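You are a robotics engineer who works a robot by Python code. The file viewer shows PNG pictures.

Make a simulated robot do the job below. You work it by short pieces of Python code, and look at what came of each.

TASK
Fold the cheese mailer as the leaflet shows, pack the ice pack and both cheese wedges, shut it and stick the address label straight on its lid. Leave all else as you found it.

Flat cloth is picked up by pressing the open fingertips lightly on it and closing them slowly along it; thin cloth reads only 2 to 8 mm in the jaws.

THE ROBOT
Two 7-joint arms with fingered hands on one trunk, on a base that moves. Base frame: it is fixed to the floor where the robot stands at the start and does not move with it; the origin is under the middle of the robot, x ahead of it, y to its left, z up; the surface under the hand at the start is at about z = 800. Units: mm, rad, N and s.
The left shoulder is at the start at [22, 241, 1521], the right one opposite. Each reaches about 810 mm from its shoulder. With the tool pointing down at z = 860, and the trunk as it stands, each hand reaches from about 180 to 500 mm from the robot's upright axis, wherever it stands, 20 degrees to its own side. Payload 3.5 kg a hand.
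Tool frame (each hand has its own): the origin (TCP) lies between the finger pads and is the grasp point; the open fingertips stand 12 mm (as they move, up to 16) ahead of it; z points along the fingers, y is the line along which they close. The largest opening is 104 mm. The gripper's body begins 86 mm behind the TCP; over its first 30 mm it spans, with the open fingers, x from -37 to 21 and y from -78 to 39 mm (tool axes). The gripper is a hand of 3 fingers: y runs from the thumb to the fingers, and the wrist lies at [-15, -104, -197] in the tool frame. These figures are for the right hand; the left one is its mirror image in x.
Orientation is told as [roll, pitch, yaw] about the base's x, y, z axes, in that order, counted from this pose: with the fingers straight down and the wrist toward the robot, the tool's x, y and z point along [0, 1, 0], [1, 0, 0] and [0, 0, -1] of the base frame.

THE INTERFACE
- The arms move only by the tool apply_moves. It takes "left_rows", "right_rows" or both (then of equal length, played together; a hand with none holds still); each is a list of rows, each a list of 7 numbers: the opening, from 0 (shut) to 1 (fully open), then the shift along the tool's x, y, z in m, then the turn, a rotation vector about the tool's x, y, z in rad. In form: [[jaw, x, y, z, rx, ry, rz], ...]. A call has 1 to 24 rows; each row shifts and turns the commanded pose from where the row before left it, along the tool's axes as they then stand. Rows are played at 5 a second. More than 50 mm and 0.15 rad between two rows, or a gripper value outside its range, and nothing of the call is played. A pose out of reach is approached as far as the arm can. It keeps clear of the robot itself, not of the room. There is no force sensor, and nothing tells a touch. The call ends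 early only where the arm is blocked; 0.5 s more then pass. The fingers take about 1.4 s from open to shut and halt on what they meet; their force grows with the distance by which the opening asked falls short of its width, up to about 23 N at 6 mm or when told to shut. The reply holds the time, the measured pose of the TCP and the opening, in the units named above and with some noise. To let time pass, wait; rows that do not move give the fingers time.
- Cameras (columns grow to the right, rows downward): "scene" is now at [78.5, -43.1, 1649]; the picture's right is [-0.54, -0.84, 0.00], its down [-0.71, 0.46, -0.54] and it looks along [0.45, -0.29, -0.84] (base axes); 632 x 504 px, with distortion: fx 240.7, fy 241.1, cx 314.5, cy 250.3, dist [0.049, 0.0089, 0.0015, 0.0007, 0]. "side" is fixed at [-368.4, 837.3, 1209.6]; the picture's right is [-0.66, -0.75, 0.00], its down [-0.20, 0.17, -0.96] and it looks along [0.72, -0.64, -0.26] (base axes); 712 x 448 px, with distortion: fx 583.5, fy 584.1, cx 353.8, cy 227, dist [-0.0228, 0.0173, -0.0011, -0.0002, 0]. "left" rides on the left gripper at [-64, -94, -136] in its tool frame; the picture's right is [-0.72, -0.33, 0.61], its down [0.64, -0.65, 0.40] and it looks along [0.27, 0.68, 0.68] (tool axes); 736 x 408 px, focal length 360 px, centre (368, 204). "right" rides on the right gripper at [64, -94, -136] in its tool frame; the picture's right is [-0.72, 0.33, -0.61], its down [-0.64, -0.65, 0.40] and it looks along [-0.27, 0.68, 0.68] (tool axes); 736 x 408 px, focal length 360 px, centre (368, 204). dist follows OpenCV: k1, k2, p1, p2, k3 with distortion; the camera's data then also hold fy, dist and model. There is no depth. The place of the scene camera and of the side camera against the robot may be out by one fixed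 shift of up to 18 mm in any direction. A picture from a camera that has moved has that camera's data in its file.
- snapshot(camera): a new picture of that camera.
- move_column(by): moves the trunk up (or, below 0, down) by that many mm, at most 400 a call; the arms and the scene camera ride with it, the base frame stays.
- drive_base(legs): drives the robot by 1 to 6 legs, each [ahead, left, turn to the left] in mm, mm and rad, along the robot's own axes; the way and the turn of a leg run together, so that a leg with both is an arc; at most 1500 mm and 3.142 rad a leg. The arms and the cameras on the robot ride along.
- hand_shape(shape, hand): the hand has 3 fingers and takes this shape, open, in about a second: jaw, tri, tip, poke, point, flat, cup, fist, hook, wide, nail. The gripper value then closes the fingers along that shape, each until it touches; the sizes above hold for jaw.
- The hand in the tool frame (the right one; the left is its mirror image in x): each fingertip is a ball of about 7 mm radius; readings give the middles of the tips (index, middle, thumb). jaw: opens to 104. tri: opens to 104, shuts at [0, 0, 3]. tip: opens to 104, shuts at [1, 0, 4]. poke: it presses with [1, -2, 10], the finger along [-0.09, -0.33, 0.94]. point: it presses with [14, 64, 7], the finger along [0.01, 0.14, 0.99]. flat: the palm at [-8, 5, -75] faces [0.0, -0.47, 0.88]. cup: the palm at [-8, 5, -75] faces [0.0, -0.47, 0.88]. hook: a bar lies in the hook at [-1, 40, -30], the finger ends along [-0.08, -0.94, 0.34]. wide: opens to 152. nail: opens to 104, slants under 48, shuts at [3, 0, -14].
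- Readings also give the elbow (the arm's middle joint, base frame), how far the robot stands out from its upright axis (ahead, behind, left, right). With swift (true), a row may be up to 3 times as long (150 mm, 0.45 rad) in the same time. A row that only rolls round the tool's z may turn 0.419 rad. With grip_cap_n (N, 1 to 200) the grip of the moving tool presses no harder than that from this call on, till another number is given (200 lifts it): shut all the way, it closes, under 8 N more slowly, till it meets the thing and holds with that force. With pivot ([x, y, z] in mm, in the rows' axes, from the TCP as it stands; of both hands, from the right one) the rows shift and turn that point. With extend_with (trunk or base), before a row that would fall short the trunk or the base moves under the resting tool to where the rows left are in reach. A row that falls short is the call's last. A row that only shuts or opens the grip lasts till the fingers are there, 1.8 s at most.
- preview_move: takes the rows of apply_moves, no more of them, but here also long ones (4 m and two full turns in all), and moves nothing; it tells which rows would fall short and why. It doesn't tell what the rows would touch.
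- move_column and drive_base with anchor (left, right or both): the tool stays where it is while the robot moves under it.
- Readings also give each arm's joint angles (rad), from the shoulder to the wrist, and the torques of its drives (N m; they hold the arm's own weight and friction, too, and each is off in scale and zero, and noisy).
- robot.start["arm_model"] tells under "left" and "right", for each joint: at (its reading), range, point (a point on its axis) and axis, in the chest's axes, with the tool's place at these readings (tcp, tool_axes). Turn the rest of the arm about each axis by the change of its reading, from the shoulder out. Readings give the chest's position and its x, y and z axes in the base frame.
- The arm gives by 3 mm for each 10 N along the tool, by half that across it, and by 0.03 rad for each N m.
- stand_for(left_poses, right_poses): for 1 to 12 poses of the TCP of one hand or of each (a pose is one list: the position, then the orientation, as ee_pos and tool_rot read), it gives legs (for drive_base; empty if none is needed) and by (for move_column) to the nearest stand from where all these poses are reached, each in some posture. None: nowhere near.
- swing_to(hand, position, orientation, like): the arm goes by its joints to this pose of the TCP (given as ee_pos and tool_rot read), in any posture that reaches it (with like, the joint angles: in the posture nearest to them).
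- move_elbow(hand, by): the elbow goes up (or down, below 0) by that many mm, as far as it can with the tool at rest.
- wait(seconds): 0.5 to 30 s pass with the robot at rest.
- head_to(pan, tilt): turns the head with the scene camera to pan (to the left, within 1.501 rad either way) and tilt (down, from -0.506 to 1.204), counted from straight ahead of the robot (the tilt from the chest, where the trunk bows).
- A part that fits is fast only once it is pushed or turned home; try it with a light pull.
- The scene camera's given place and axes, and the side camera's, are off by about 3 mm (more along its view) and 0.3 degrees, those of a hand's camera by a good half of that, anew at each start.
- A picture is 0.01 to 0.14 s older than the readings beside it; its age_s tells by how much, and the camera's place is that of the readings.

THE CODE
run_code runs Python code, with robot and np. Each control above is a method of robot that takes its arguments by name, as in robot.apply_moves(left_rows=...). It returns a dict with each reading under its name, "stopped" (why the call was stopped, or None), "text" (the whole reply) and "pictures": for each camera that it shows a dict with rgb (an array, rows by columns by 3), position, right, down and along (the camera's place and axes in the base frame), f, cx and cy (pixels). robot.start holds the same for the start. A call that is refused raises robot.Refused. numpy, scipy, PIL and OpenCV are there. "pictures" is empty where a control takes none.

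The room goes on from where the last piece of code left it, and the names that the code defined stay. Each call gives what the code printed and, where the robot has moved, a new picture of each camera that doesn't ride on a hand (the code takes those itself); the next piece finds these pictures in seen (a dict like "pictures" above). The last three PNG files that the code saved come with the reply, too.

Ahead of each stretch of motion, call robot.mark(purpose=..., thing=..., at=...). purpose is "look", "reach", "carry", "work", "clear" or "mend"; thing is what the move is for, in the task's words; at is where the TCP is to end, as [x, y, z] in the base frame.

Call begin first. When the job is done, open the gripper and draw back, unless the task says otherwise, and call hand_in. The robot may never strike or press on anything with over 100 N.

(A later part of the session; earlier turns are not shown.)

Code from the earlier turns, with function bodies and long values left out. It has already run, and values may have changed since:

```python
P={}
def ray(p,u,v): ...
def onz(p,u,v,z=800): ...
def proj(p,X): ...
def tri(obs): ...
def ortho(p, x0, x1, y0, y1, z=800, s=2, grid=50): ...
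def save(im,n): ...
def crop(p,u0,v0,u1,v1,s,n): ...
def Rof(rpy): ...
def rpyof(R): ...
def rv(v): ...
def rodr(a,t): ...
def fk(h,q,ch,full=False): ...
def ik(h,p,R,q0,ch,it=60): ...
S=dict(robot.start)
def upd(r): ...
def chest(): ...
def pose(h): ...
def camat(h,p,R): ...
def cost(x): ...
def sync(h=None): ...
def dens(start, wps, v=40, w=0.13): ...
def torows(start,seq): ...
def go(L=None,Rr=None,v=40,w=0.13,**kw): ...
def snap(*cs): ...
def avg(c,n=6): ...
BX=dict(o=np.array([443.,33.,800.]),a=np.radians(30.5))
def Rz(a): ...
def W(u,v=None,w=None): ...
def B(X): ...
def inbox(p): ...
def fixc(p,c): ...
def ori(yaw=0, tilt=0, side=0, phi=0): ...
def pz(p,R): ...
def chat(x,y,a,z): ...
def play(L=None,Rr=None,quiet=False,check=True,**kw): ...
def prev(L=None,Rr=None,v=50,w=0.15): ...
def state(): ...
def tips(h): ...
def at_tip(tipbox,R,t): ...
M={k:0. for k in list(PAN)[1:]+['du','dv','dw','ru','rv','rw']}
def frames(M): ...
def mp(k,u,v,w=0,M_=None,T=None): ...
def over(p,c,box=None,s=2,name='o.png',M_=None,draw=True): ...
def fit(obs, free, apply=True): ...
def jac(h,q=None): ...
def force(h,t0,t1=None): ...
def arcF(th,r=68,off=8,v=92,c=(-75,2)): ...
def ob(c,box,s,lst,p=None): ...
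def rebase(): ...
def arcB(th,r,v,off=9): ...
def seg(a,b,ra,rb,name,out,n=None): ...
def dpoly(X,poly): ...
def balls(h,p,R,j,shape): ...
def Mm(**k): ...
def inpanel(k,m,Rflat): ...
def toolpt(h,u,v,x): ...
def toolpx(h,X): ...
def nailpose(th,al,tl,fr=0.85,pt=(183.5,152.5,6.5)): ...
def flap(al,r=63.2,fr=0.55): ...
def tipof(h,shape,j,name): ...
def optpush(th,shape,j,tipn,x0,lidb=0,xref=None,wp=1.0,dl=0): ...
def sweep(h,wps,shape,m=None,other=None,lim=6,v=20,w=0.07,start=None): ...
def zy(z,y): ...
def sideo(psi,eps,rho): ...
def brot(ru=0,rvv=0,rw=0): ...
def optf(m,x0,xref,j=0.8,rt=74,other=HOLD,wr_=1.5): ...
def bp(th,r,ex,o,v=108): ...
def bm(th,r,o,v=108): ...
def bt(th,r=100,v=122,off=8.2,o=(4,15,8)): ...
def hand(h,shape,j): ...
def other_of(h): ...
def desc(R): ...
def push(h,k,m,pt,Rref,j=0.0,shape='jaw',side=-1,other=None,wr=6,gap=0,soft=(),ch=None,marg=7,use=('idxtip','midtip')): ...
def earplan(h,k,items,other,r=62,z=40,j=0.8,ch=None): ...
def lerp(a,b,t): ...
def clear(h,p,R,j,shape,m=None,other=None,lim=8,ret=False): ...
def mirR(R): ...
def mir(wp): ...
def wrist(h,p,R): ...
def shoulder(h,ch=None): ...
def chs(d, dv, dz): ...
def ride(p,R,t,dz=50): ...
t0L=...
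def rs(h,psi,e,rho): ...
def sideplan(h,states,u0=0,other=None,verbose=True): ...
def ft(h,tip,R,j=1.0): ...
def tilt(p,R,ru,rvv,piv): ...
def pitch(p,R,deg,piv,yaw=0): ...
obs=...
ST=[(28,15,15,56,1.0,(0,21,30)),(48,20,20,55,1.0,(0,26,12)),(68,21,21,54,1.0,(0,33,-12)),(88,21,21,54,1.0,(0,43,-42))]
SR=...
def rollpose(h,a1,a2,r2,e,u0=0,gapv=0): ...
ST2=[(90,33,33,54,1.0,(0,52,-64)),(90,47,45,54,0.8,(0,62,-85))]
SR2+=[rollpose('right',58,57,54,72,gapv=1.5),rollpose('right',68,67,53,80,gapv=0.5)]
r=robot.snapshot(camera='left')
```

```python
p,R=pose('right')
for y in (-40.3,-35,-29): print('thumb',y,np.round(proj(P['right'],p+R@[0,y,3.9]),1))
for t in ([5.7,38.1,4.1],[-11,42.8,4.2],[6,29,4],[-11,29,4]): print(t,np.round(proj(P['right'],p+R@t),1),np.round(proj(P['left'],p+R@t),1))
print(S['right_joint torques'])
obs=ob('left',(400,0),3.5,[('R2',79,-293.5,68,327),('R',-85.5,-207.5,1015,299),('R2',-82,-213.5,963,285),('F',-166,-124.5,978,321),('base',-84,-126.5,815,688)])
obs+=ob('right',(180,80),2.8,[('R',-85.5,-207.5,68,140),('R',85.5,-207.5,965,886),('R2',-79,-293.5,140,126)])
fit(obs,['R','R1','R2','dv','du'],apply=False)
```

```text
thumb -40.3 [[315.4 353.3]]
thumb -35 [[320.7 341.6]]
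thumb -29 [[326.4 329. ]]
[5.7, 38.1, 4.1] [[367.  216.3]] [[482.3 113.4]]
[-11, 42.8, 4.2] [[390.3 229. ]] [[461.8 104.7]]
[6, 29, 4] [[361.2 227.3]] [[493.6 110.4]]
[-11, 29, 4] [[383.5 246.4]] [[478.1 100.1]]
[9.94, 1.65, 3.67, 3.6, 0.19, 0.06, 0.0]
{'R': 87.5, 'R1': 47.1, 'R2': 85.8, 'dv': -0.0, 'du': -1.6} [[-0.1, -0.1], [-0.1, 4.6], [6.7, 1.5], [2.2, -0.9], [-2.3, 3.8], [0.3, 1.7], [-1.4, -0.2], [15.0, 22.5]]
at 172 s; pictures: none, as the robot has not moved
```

```python
SR3=[rollpose('right',76,76,54,85,gapv=0),rollpose('right',83,83,54,89,gapv=0)]
pe=W(0,-123.5,31.5);Re=rs('right',0,90,-90)
robot.mark(purpose='work',thing='cheese mailer: press the right tabs into their slots',at=[float(x) for x in pe])
ok=go(Rr=[SR3[0]+(5,),SR3[1]+(5,),(pe,Re,0.03,4),(pe,Re,0.0)],v=30,w=0.15)
print(force('left',t0L),tips('right'))
M.update(R=90,R1=90,R2=90)
for c in ['scene','left','right']: snap(c)
over(P['scene'],'scene',(240,160,460,340),4,'a.png')
over(P['right'],'right',None,1.5,'b.png')
crop(P['left'],400,0,720,220,3.5,'c.png')
```

```text
(76, 76) [  -3. -112.   41.] 0.31 {'thtip-R': 0, 'idxtip-R2': 0, 'midtip-R2': 0, 'thtip-FR': 2}
(83, 83) [  -2. -117.   35.] 0.2 {'thtip-R': 0, 'idxtip-R2': 0, 'midtip-R2': 0, 'thtip-FR': 1}
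left box [-84.   44.7  53.1] gap 0.0 err [-1.4 -0.5 10.6] [-0.01  -0.018 -0.001] q [0.141, 0.574, -0.894, 2.107, 0.017, -0.951, 1.278]
right box [   0.6 -119.1   40.8] gap 27.2 err [0.6 4.4 9.3] [ 0.011 -0.001  0.005] q [0.719, 0.447, -0.846, 1.339, 1.346, -1.248, -1.183]
(array([ 6.3, -2.7, 12.5]), array([ 0.02, -0.29,  0.14,  0.06,  0.14, -0.76, -0.05])) [[  -4.76367589 -101.28238857   37.75169847]
 [  11.5290657  -101.40967546   39.43109409]
 [  -0.2852333  -135.57679911   39.43007802]]
at 175 s; pictures: scene, side, a.png, b.png, c.png
```

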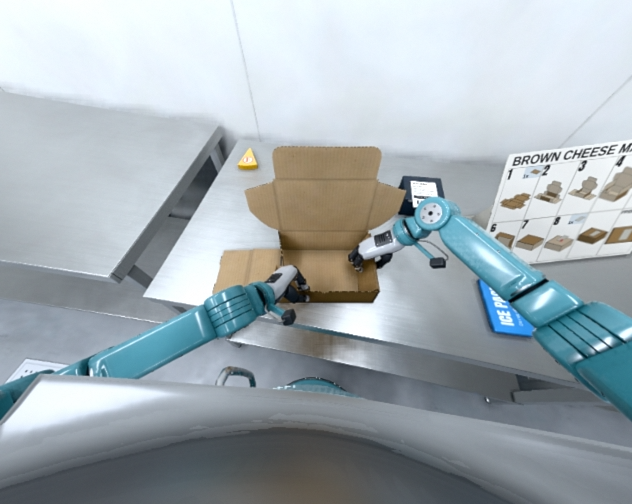

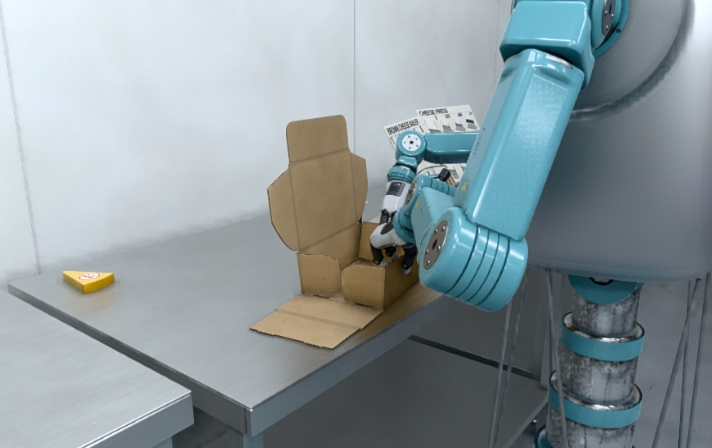

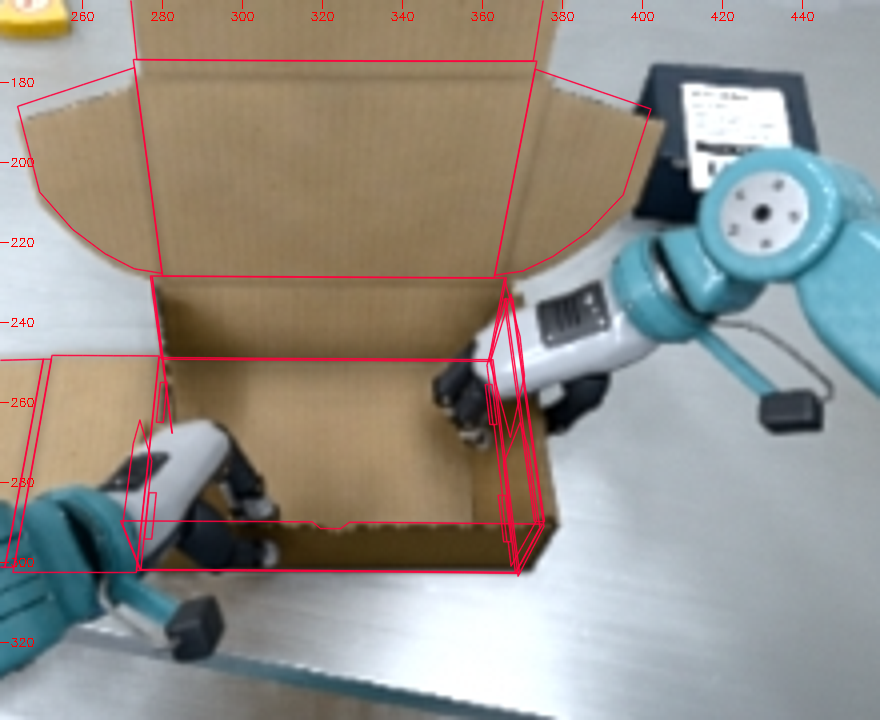

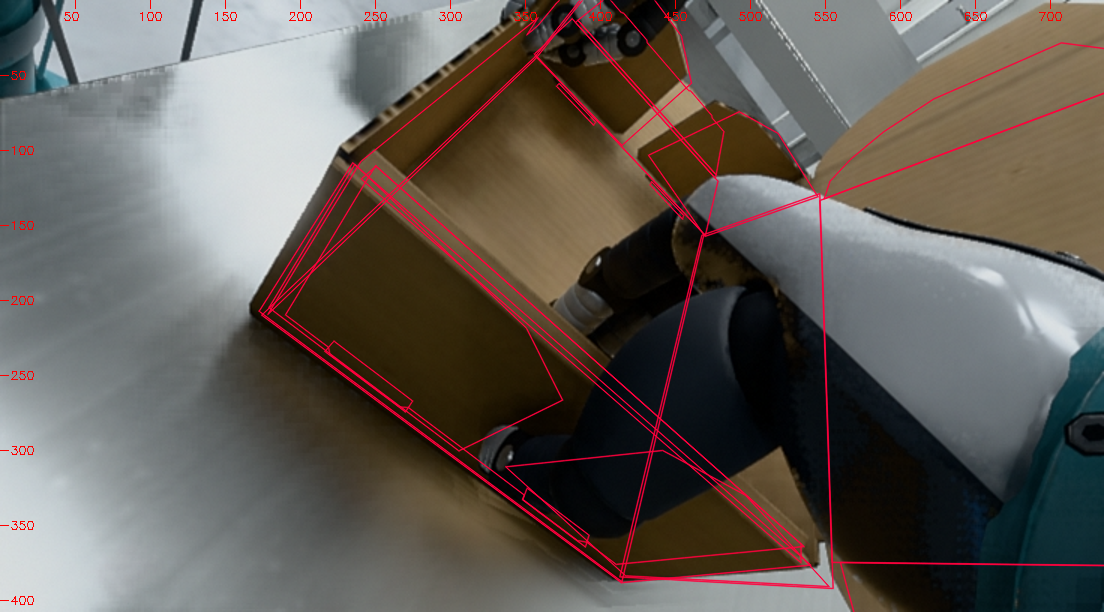

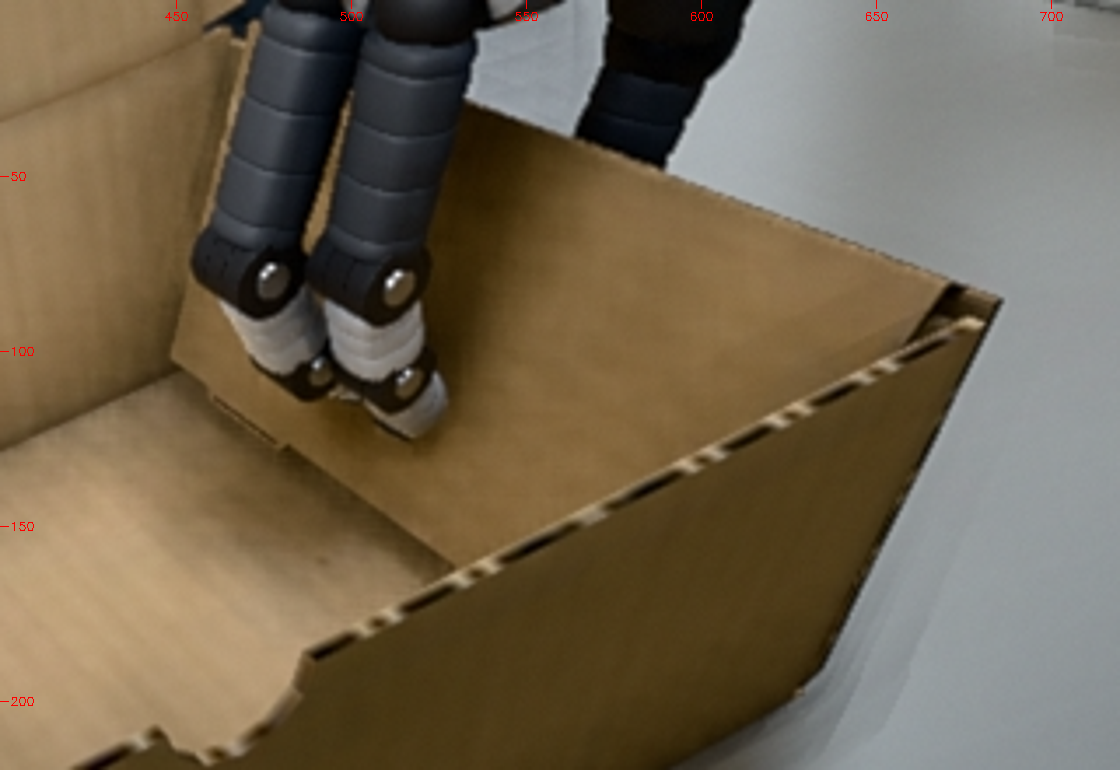

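```python
pe=W(0,-123,41)
ok=go(Rr=[(pe,Re,0.0,2),(pe,Re,0.0,4)])
print(force('left',t0L),tips('right'),S['right_joint torques'])
for c in ['scene','left','right']: snap(c)
over(P['scene'],'scene',(240,160,460,340),4,'a.png')
over(P['right'],'right',None,1.5,'b.png')
crop(P['left'],400,0,720,220,3.5,'c.png')
```

```text
left box [-84.2  44.6  53. ] gap 0.0 err [-1.5 -0.6 10.5] [-0.009 -0.017 -0.001] q [0.141, 0.574, -0.894, 2.108, 0.017, -0.953, 1.278]
right box [  -0.6 -118.9   43. ] gap 25.3 err [-0.6  4.1  2. ] [0.004 0.    0.002] q [0.719, 0.452, -0.846, 1.353, 1.342, -1.253, -1.171]
(array([ 4.7, -1.2, 13.7]), array([ 0.01, -0.33,  0.14,  0.07,  0.07, -0.83, -0.09])) [[  -5.41612445 -101.14818097   38.86603555]
 [  10.48008826 -100.21459624   40.38552266]
 [  -1.13574361 -134.65015668   41.93620867]] [11.73, 3.55, 5.28, 2.44, -0.52, 0.29, -0.16]
at 176 s; pictures: scene, side, a.png, b.png, c.png
```

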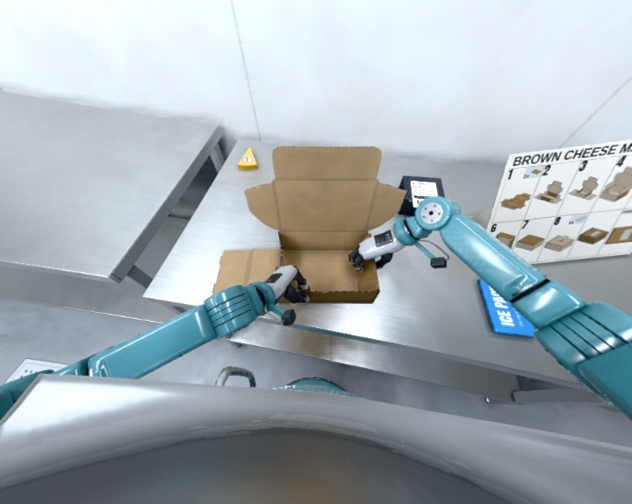

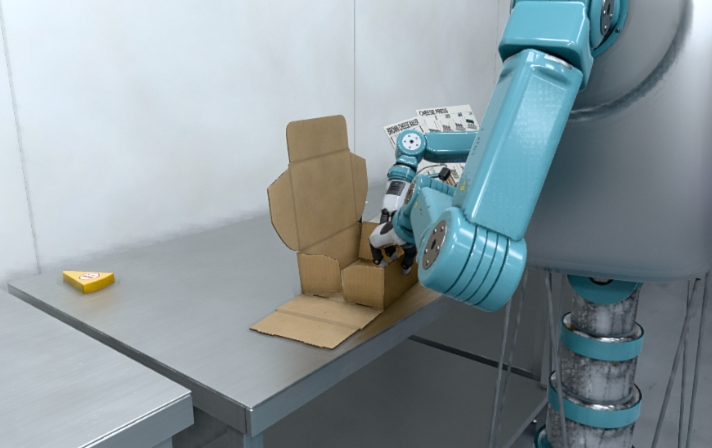

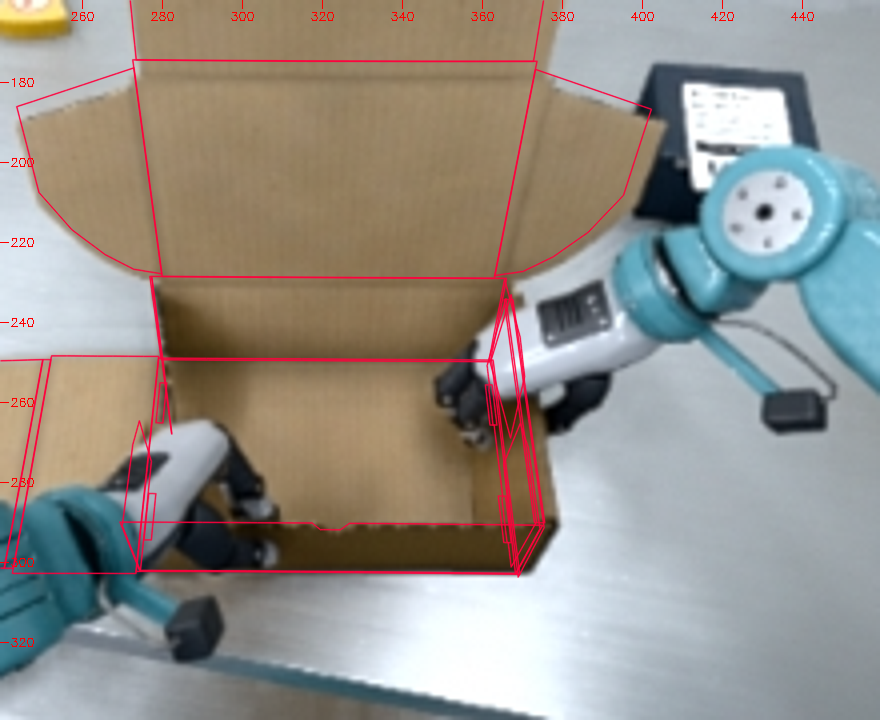

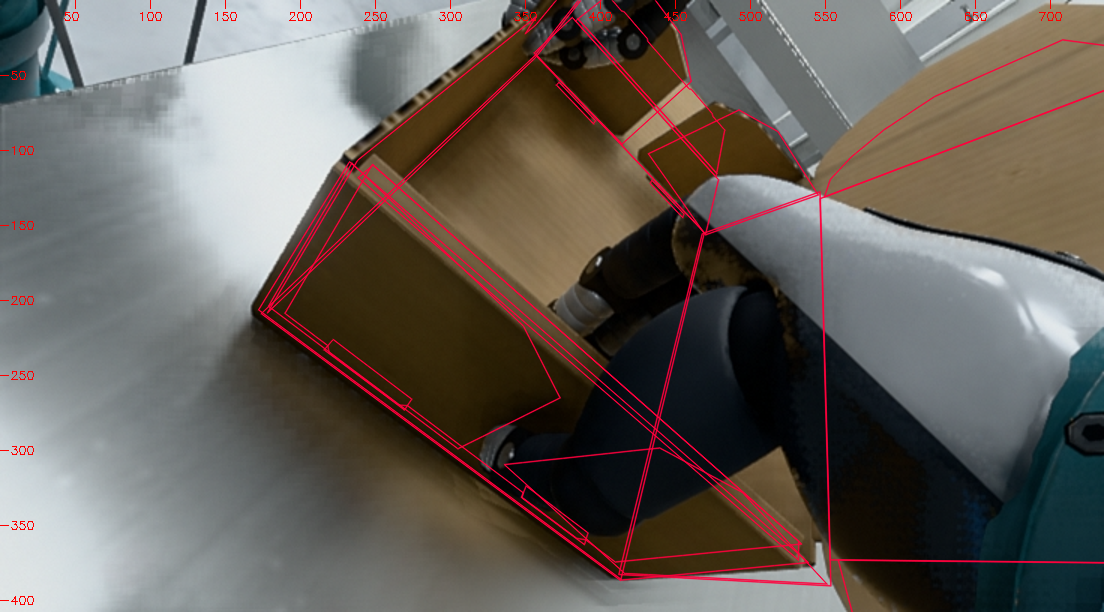

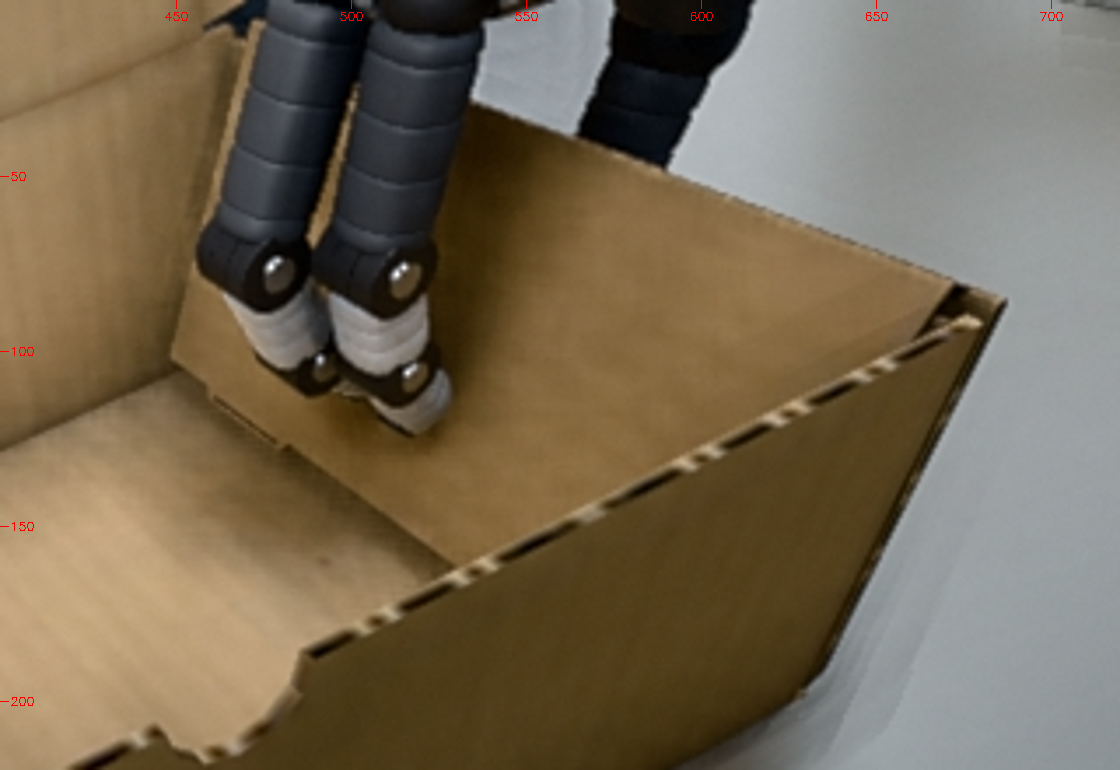

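```python
for c in ['left','right','side']: avg(c,6)
def enh(p,g=0.7):
    q=dict(p);q['rgb']=(255*(p['rgb']/255.)**g).astype(np.uint8);return q
crop(enh(P['left']),435,0,545,170,6,'a.png');crop(enh(P['left']),620,50,720,150,8,'b.png');crop(enh(P['right'],0.55),460,270,580,408,7,'c.png')
```

```text
at 176 s; pictures: a.png, b.png, c.png
```

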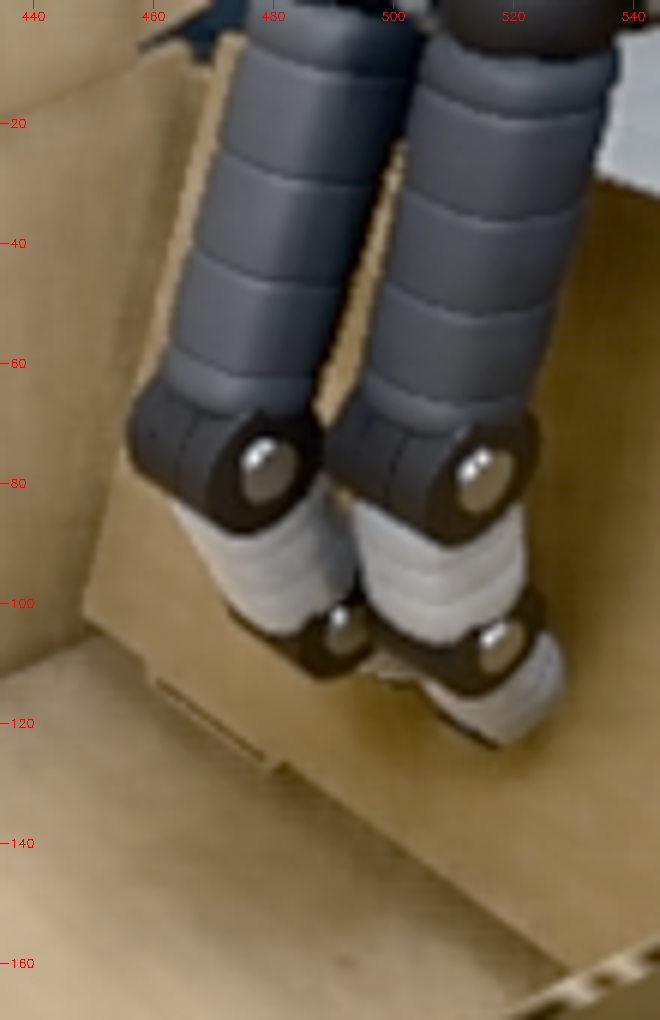

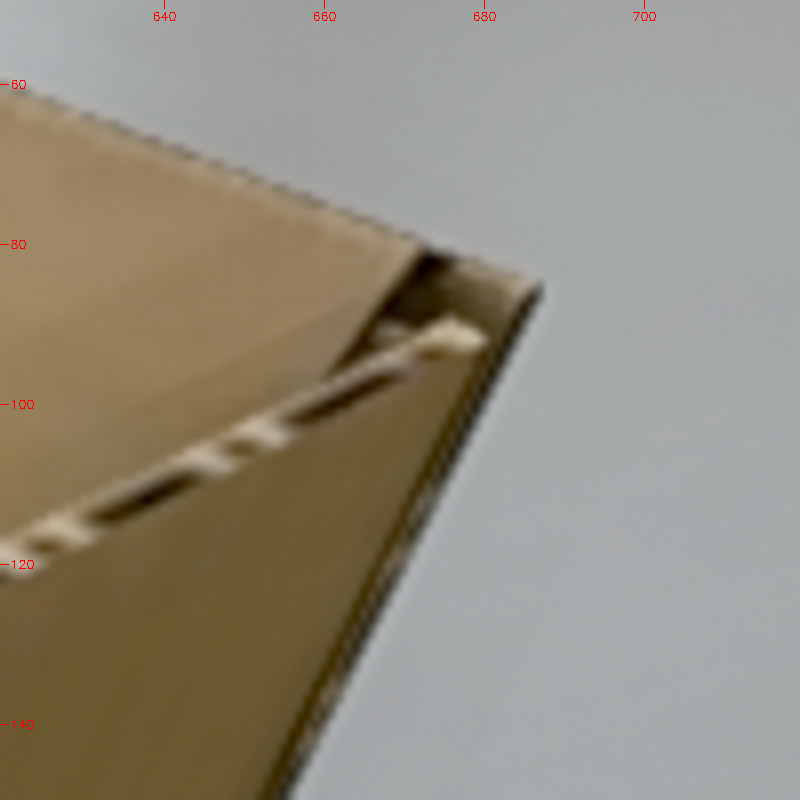

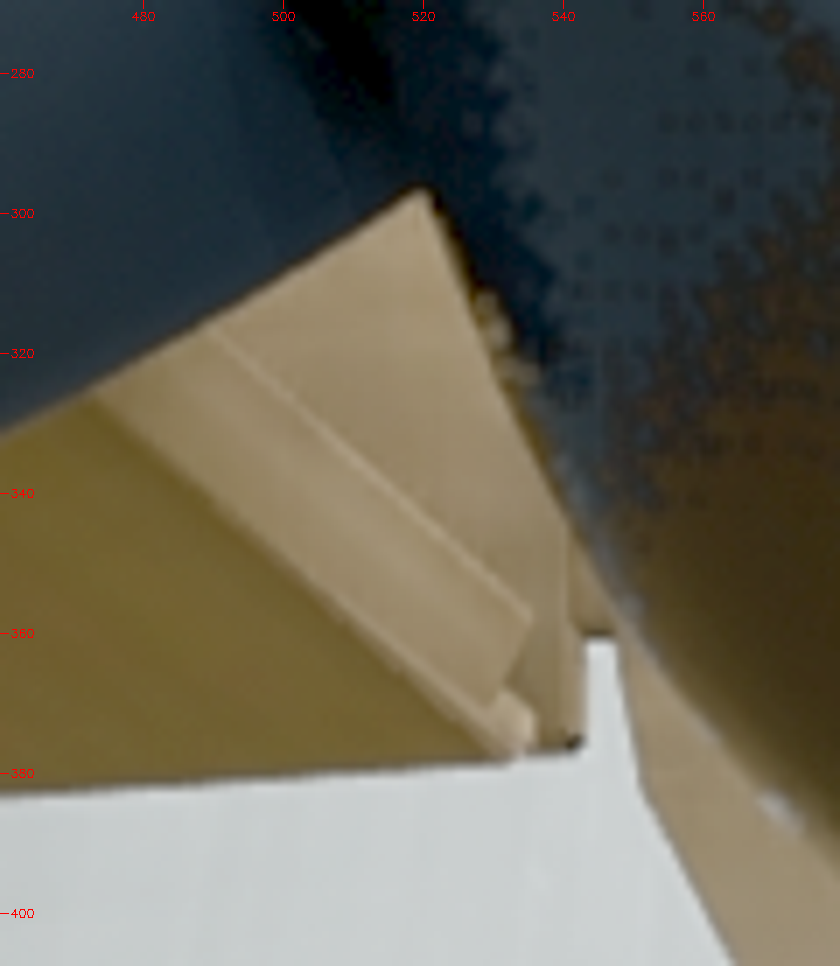

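```python
def onu(p,a,b,u,ax=0):
    o=B(p['position']);d=ray(p,a,b)@Rz(BX['a']);return o+d*(u-o[ax])/d[ax]
pl=P['left']
for nm,a,b in [('tab far',459.5,113.5),('tab near',479,127.8),('corner',448.2,101),('floor edge',451,105),('floor edge2',435,113),('edge',528,160.5)]:
    print(nm,[np.round(onu(pl,a,b,w,2),1) for w in (2,5,8)])
for nm,a,b,u in [('corner',448.2,101,79),('rim in front',672,80.5,-82),('outer front',687,85.5,-85.5),('rim in back',472,4.5,82),('wall bottom',400+812/3.5,688/3.5,-85.5)]: print(nm,np.round(onu(pl,a,b,u),1))
print(S['right_fingertips'],S['text'][-900:])
```

```text
tab far [array([  67.6, -102.4,    2. ]), array([ 63.9, -99.9,   5. ]), array([ 60.2, -97.4,   8. ])]
tab near [array([  38.5, -102.6,    2. ]), array([  35.2, -100.1,    5. ]), array([ 32. , -97.7,   8. ])]
corner [array([  92.3, -106.2,    2. ]), array([  88.3, -103.7,    5. ]), array([  84.2, -101.2,    8. ])]
floor edge [array([  84.6, -104.4,    2. ]), array([  80.7, -101.9,    5. ]), array([ 76.8, -99.4,   8. ])]
floor edge2 [array([ 83.4, -85.7,   2. ]), array([ 79.5, -83.5,   5. ]), array([ 75.6, -81.2,   8. ])]
edge [array([ -18.7, -105.6,    2. ]), array([ -21.1, -103. ,    5. ]), array([ -23.5, -100.5,    8. ])]
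corner [ 79.  -97.9  11.9]
rim in front [ -82.  -124.    87.7]
outer front [ -85.5 -131.5   83.3]
rim in back [  82.  -125.4   87. ]
wall bottom [ -85.5 -129.9    4.2]
[[4.8, 17.7, 4.2], [-11.1, 18.6, 2.7], [0.6, -15.8, 1.0]] 3]]
left_joint angles: [0.141, 0.574, -0.894, 2.108, 0.017, -0.953, 1.278]
left_joint torques: [-1.14, 3.23, -1.14, -1.74, 0.7, -2.21, -0.42]
left_elbow: [-11.2, 346.6, 1013.6]
right_ee_pos: [470.0, -38.7, 843.0]
right_tool_rot: [-0.001, -0.004, 1.93]
right_finger_gap: 25.3
right_shape: jaw
right_fingertips: [[4.8, 17.7, 4.2], [-11.1, 18.6, 2.7], [0.6, -15.8, 1.0]]
right_joint angles: [0.719, 0.452, -0.846, 1.353, 1.342, -1.253, -1.171]
right_joint torques: [11.73, 3.55, 5.28, 2.44, -0.52, 0.29, -0.16]
right_elbow: [328.8, -331.5, 1064.5]
right joints allow a turn about the tool's z of: [2.443, -1.92]
trunk travel left (down, up): [-375.0, 379.0]
robot x, y, heading: [11.5, -54.2, 0.264]
stands out: [520.0, 240.0, 459.0, 430.0]
chest position: [36.8, -44.2, 1280.2]
chest axes: [[0.9622, 0.2619, -0.0741], [-0.2627, 0.9649, -0.0005], [0.0713, 0.0199, 0.9973]]
head pan, tilt: [0.098, 0.998]
at 176 s; pictures: none, as the robot has not moved
```

```python
print(force('right',[9.94,1.65,3.67,3.6,0.19,0.06,0.0]))
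obs=ob('left',(0,0),1,[('R2',79,-293.5,448.7,101.5),('R2',-82,-213.5,672.5,81),('R',-85.5,-207.5,687.5,86),('R2',82,-213.5,472.5,5),('B',164.5,-124.5,465,7)])
obs+=ob('right',(0,0),1,[('R',85.5,-207.5,535.5,375),('R2',82,-213.5,536,357.5),('B',164.5,-124.5,543.5,376)])
M0=dict(M);fit(obs,['R','R1','R2','B','dv','du','dw']);print(np.round(mp('R2',45,-297),1),np.round(mp('BR',159,-180),1),np.round(mp('R2',0,-213.5),1));M.update(M0)
crop(enh(P['right'],0.55),190,70,310,170,8,'a.png');crop(P['side'],330,190,440,310,7,'b.png')
```

```text
(array([-3.6,  3.4, -0.3]), array([-0.03, -0.16,  0.27, -0.36,  0.18, -0.23,  0.01]))
{'R': 88.8, 'R1': 64.9, 'R2': 96.4, 'B': 84.0, 'dv': 0.1, 'du': -2.6, 'dw': 2.5} [[0.1, 2.0], [4.0, 3.9], [-0.5, 3.2], [0.1, 1.7], [1.4, 0.8], [4.9, -0.5], [4.5, 5.1], [2.7, -0.3]]
[ 42.4 -94.2   8.6] [  34.1 -127.1   83.9] [  -2.6 -122.7   87.1]
at 176 s; pictures: a.png, b.png
```

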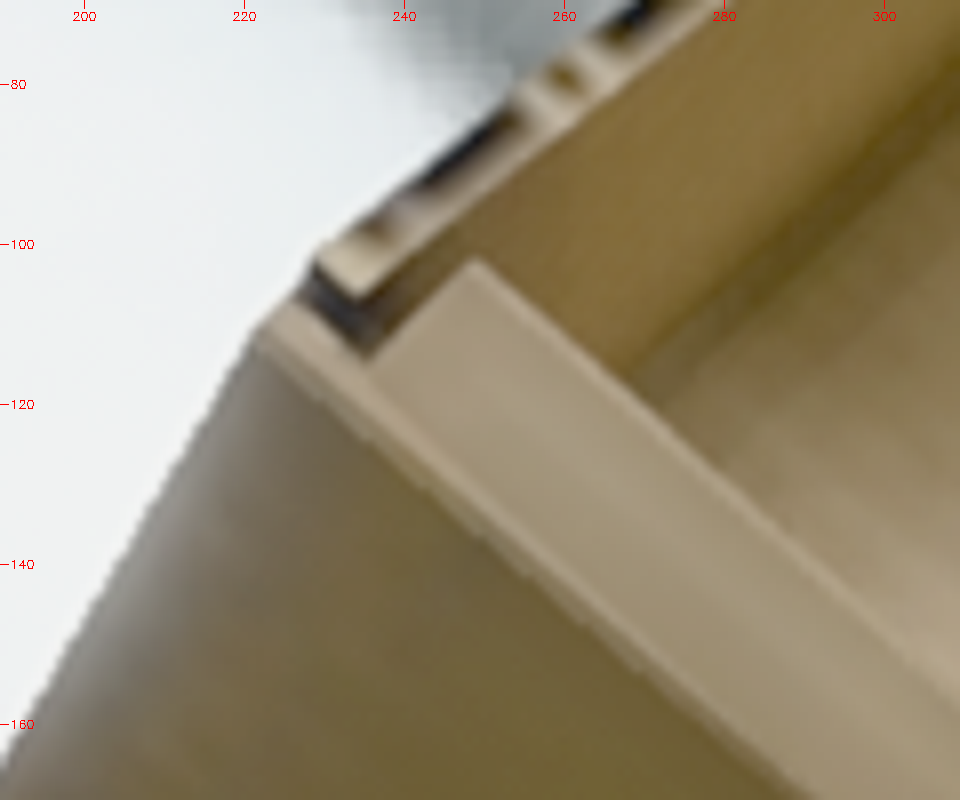

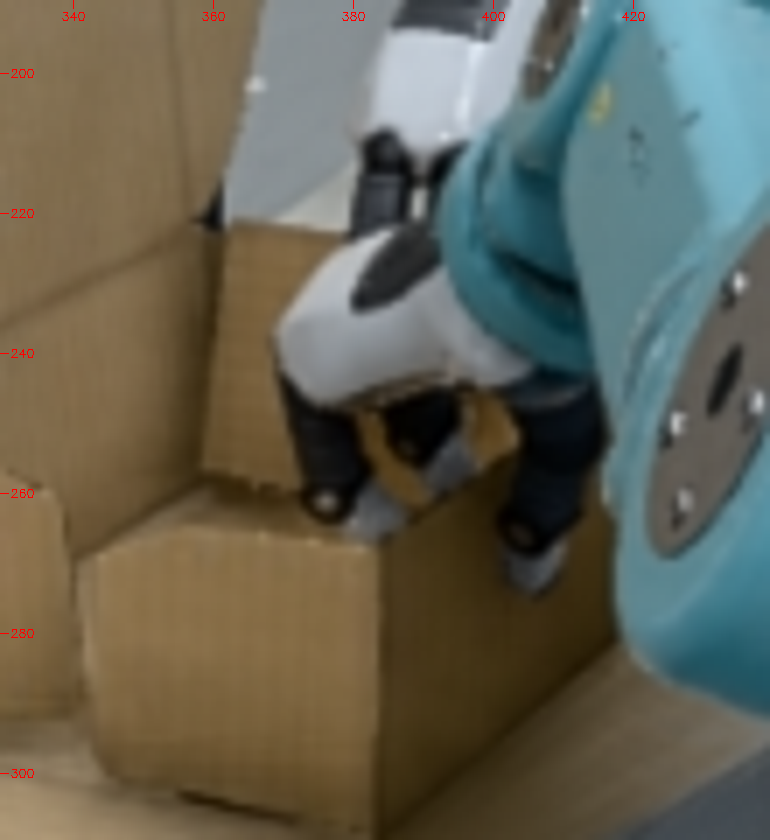

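```python
robot.mark(purpose='work',thing='cheese mailer: press the right tabs into their slots',at=[float(x) for x in W(0,-122,38)])
ok=go(Rr=[(W(0,-120,40),Re,0.30,2)],quiet=True);print(S['right_finger_gap'],S['right_fingertips'])
ok=go(Rr=[(None,None,0.0)],grip_cap_n=200,quiet=True);print(S['right_finger_gap'],S['right_fingertips'],S['time'])
ok=go(Rr=[(W(0,-122,39),None,0.0,5)])
print(force('left',t0L),tips('right'))
for c in ['left','right','side']: avg(c,2)
crop(enh(P['left']),400,0,720,220,3.5,'c.png');crop(P['side'],330,190,440,310,7,'b.png')
```

```text
30.3 [[4.7, 21.9, 3.4], [-11.2, 20.8, 2.7], [1.1, -18.4, 1.6]]
21.9 [[4.9, 16.0, 2.8], [-10.9, 16.4, 2.2], [0.2, -14.0, 0.2]] 178.1
left box [-83.7  44.6  52.9] gap 0.0 err [-1.1 -0.6 10.4] [-0.01  -0.016 -0.001] q [0.141, 0.576, -0.892, 2.108, 0.019, -0.953, 1.278]
right box [   0.9 -121.2   38.3] gap 21.6 err [ 0.9  0.8 -0.7] [ 0.    -0.006  0.001] q [0.717, 0.452, -0.846, 1.346, 1.333, -1.25, -1.176]
(array([ 4.7, -0.3, 14.3]), array([-0.03, -0.35,  0.16,  0.08,  0.02, -0.82, -0.1 ])) [[  -3.99928309 -105.22215783   35.43865626]
 [  12.40277055 -105.11465086   35.13686347]
 [   0.80836848 -134.21746857   36.62543399]]
at 179 s; pictures: scene, side, c.png, b.png
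```

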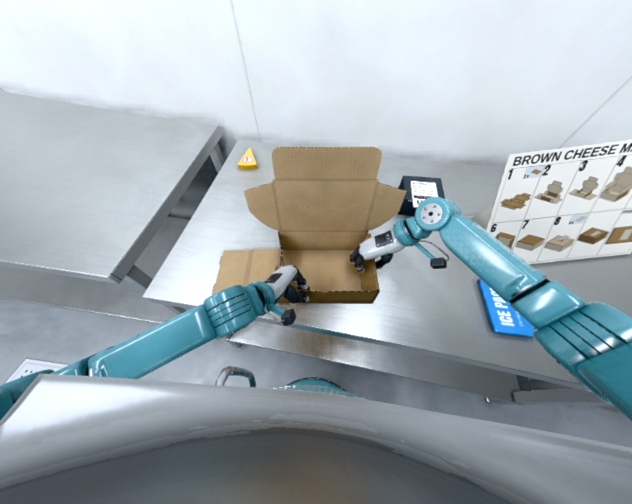

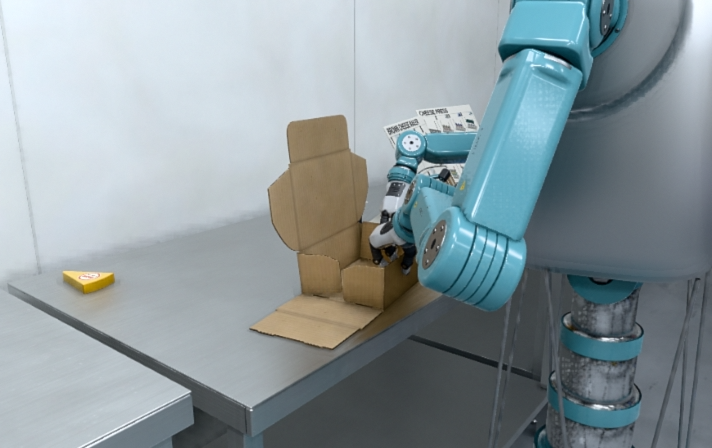

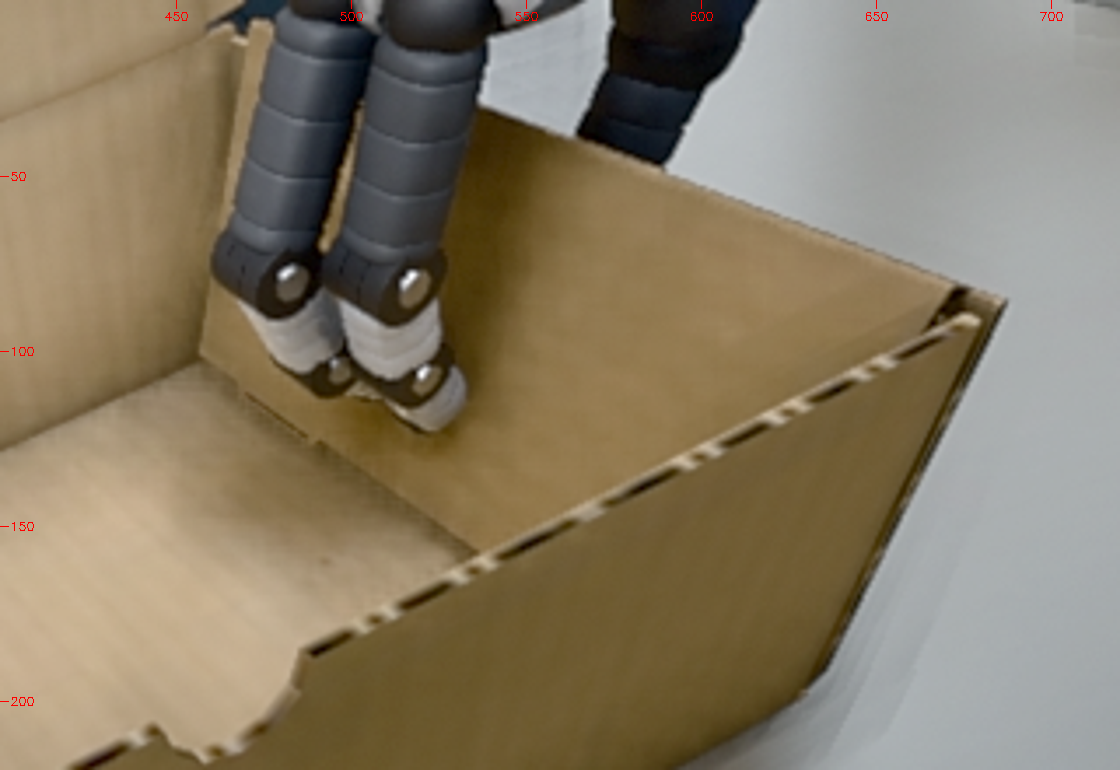

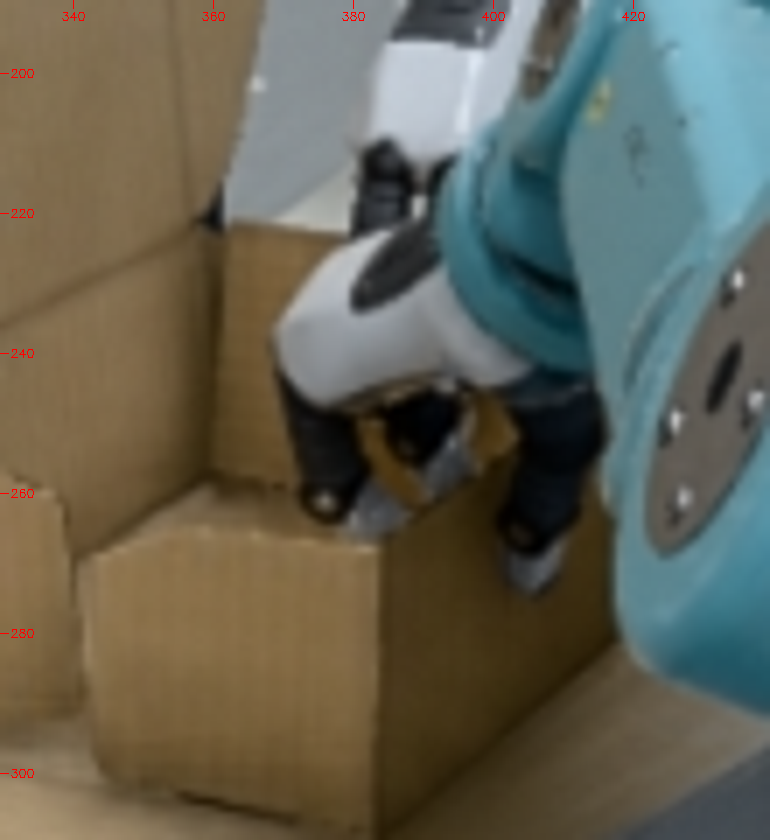

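```python
ok=go(Rr=[(W(0,-122,35),Re,0.26,2)],quiet=True);print(S['right_finger_gap'],S['right_fingertips'])
ok=go(Rr=[(W(0,-123,35),None,0.0),(None,None,0.0,4)],quiet=True);print(S['right_finger_gap'],S['right_fingertips'],S['time'])
state();print(force('left',t0L),tips('right'))
for c in ['left','right','side']: avg(c,2)
crop(enh(P['left']),400,0,720,220,3.5,'c.png');crop(P['side'],330,190,440,310,7,'b.png')
```

```text
26.4 [[6.0, 18.8, 2.9], [-11.5, 19.2, 3.3], [0.4, -16.2, 1.0]]
14.4 [[4.9, 12.2, 2.7], [-10.1, 11.8, 3.5], [0.4, -9.9, 0.9]] 181.4
left box [-83.8  44.5  52.9] gap 0.0 err [-1.2 -0.7 10.4] [-0.008 -0.016  0.   ] q [0.141, 0.576, -0.892, 2.108, 0.019, -0.953, 1.278]
right box [   1.4 -125.3   35.6] gap 14.4 err [ 1.4 -2.3  0.6] [-0.002 -0.005 -0.   ] q [0.716, 0.449, -0.846, 1.326, 1.335, -1.246, -1.192]
(array([ 4.9, -0.4, 14. ]), array([ 0.08, -0.27,  0.07,  0.07,  0.11, -0.79, -0.08])) [[  -3.50287662 -113.15311094   32.83164354]
 [  11.49999775 -113.56365214   32.09325569]
 [   0.9787184  -135.24793061   34.73801431]]
at 181 s; pictures: scene, side, c.png, b.png
```

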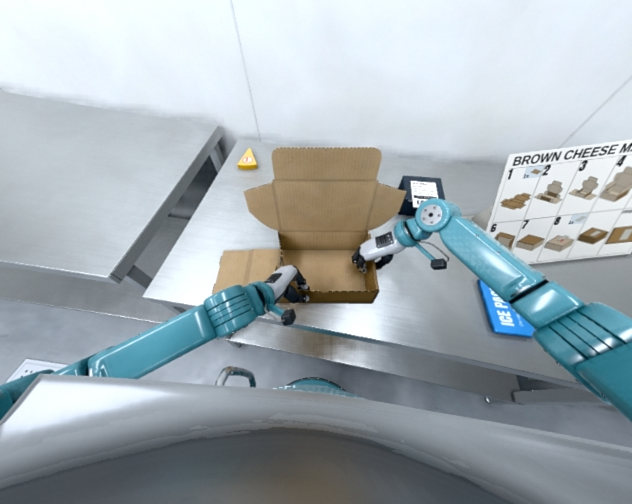

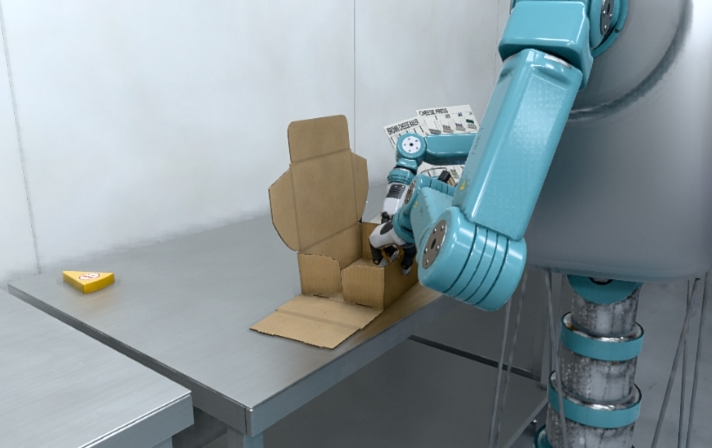

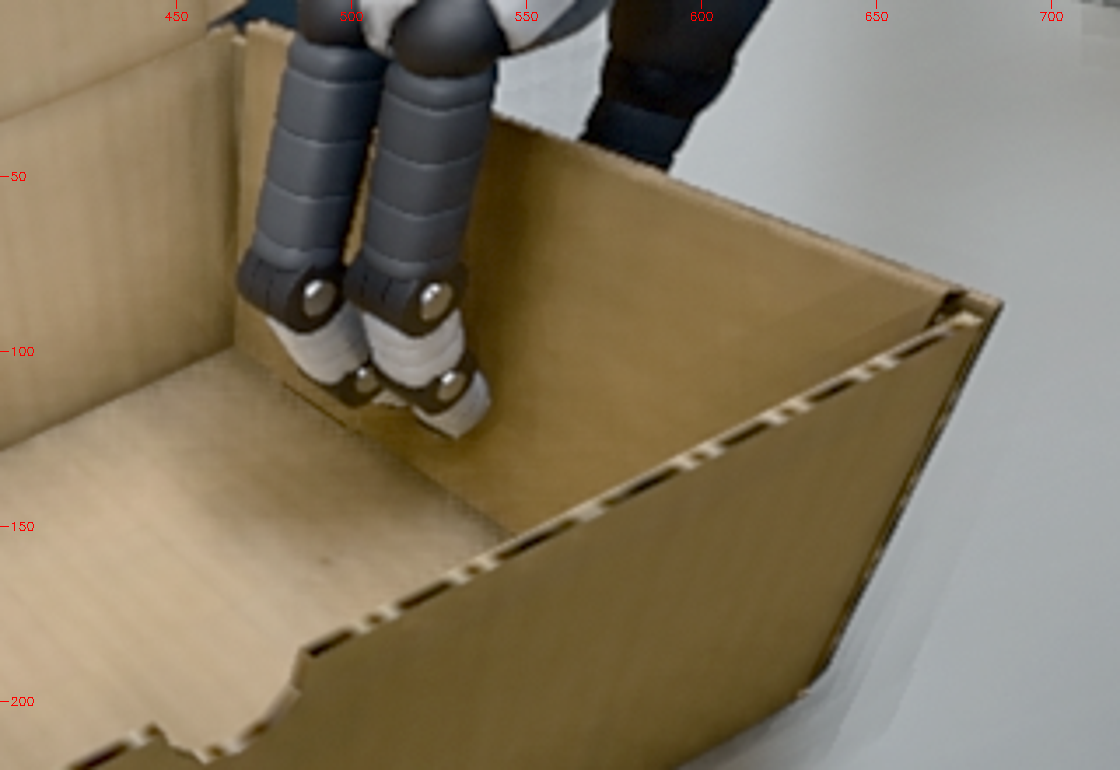

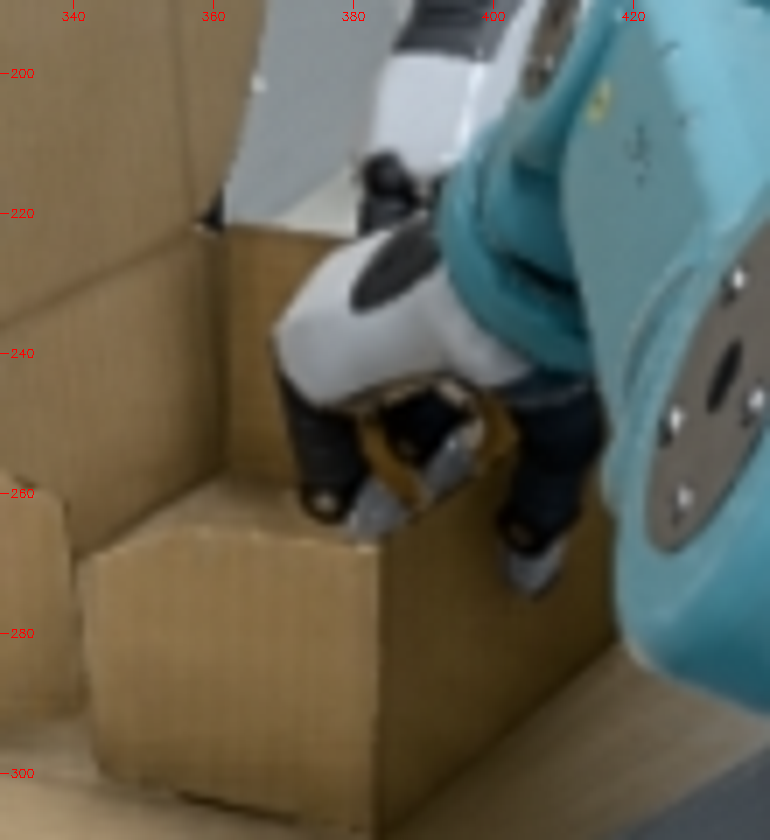

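```python
avg('left',8);pl=P['left']
M.update(R=89.5,R1=88,R2=91,B=85)
over(enh(pl),'left',(450,70,560,165),9,'a.png',draw=False)
over(enh(pl),'left',(450,70,560,165),9,'b.png')
for nm,a,b in [('corner',466.5,99.5),('edge',545,152)]: print(nm,[np.round(onu(pl,a,b,w,2),1) for w in (2,3.3,5,8)])
print('slot',np.round(onu(pl,484,108.7,3.3,2),1),np.round(onu(pl,508.7,123.3,3.3,2),1))
```

```text
corner [array([  82.4, -120.2,    2. ]), array([  80.7, -119. ,    3.3]), array([  78.5, -117.5,    5. ]), array([  74.6, -114.7,    8. ])]
edge [array([ -18.5, -121.4,    2. ]), array([ -19.6, -120.2,    3.3]), array([ -20.9, -118.7,    5. ]), array([ -23.3, -115.9,    8. ])]
slot [  57.5 -121.7    3.3] [  26.3 -123.7    3.3]
at 181 s; pictures: a.png, b.png
```

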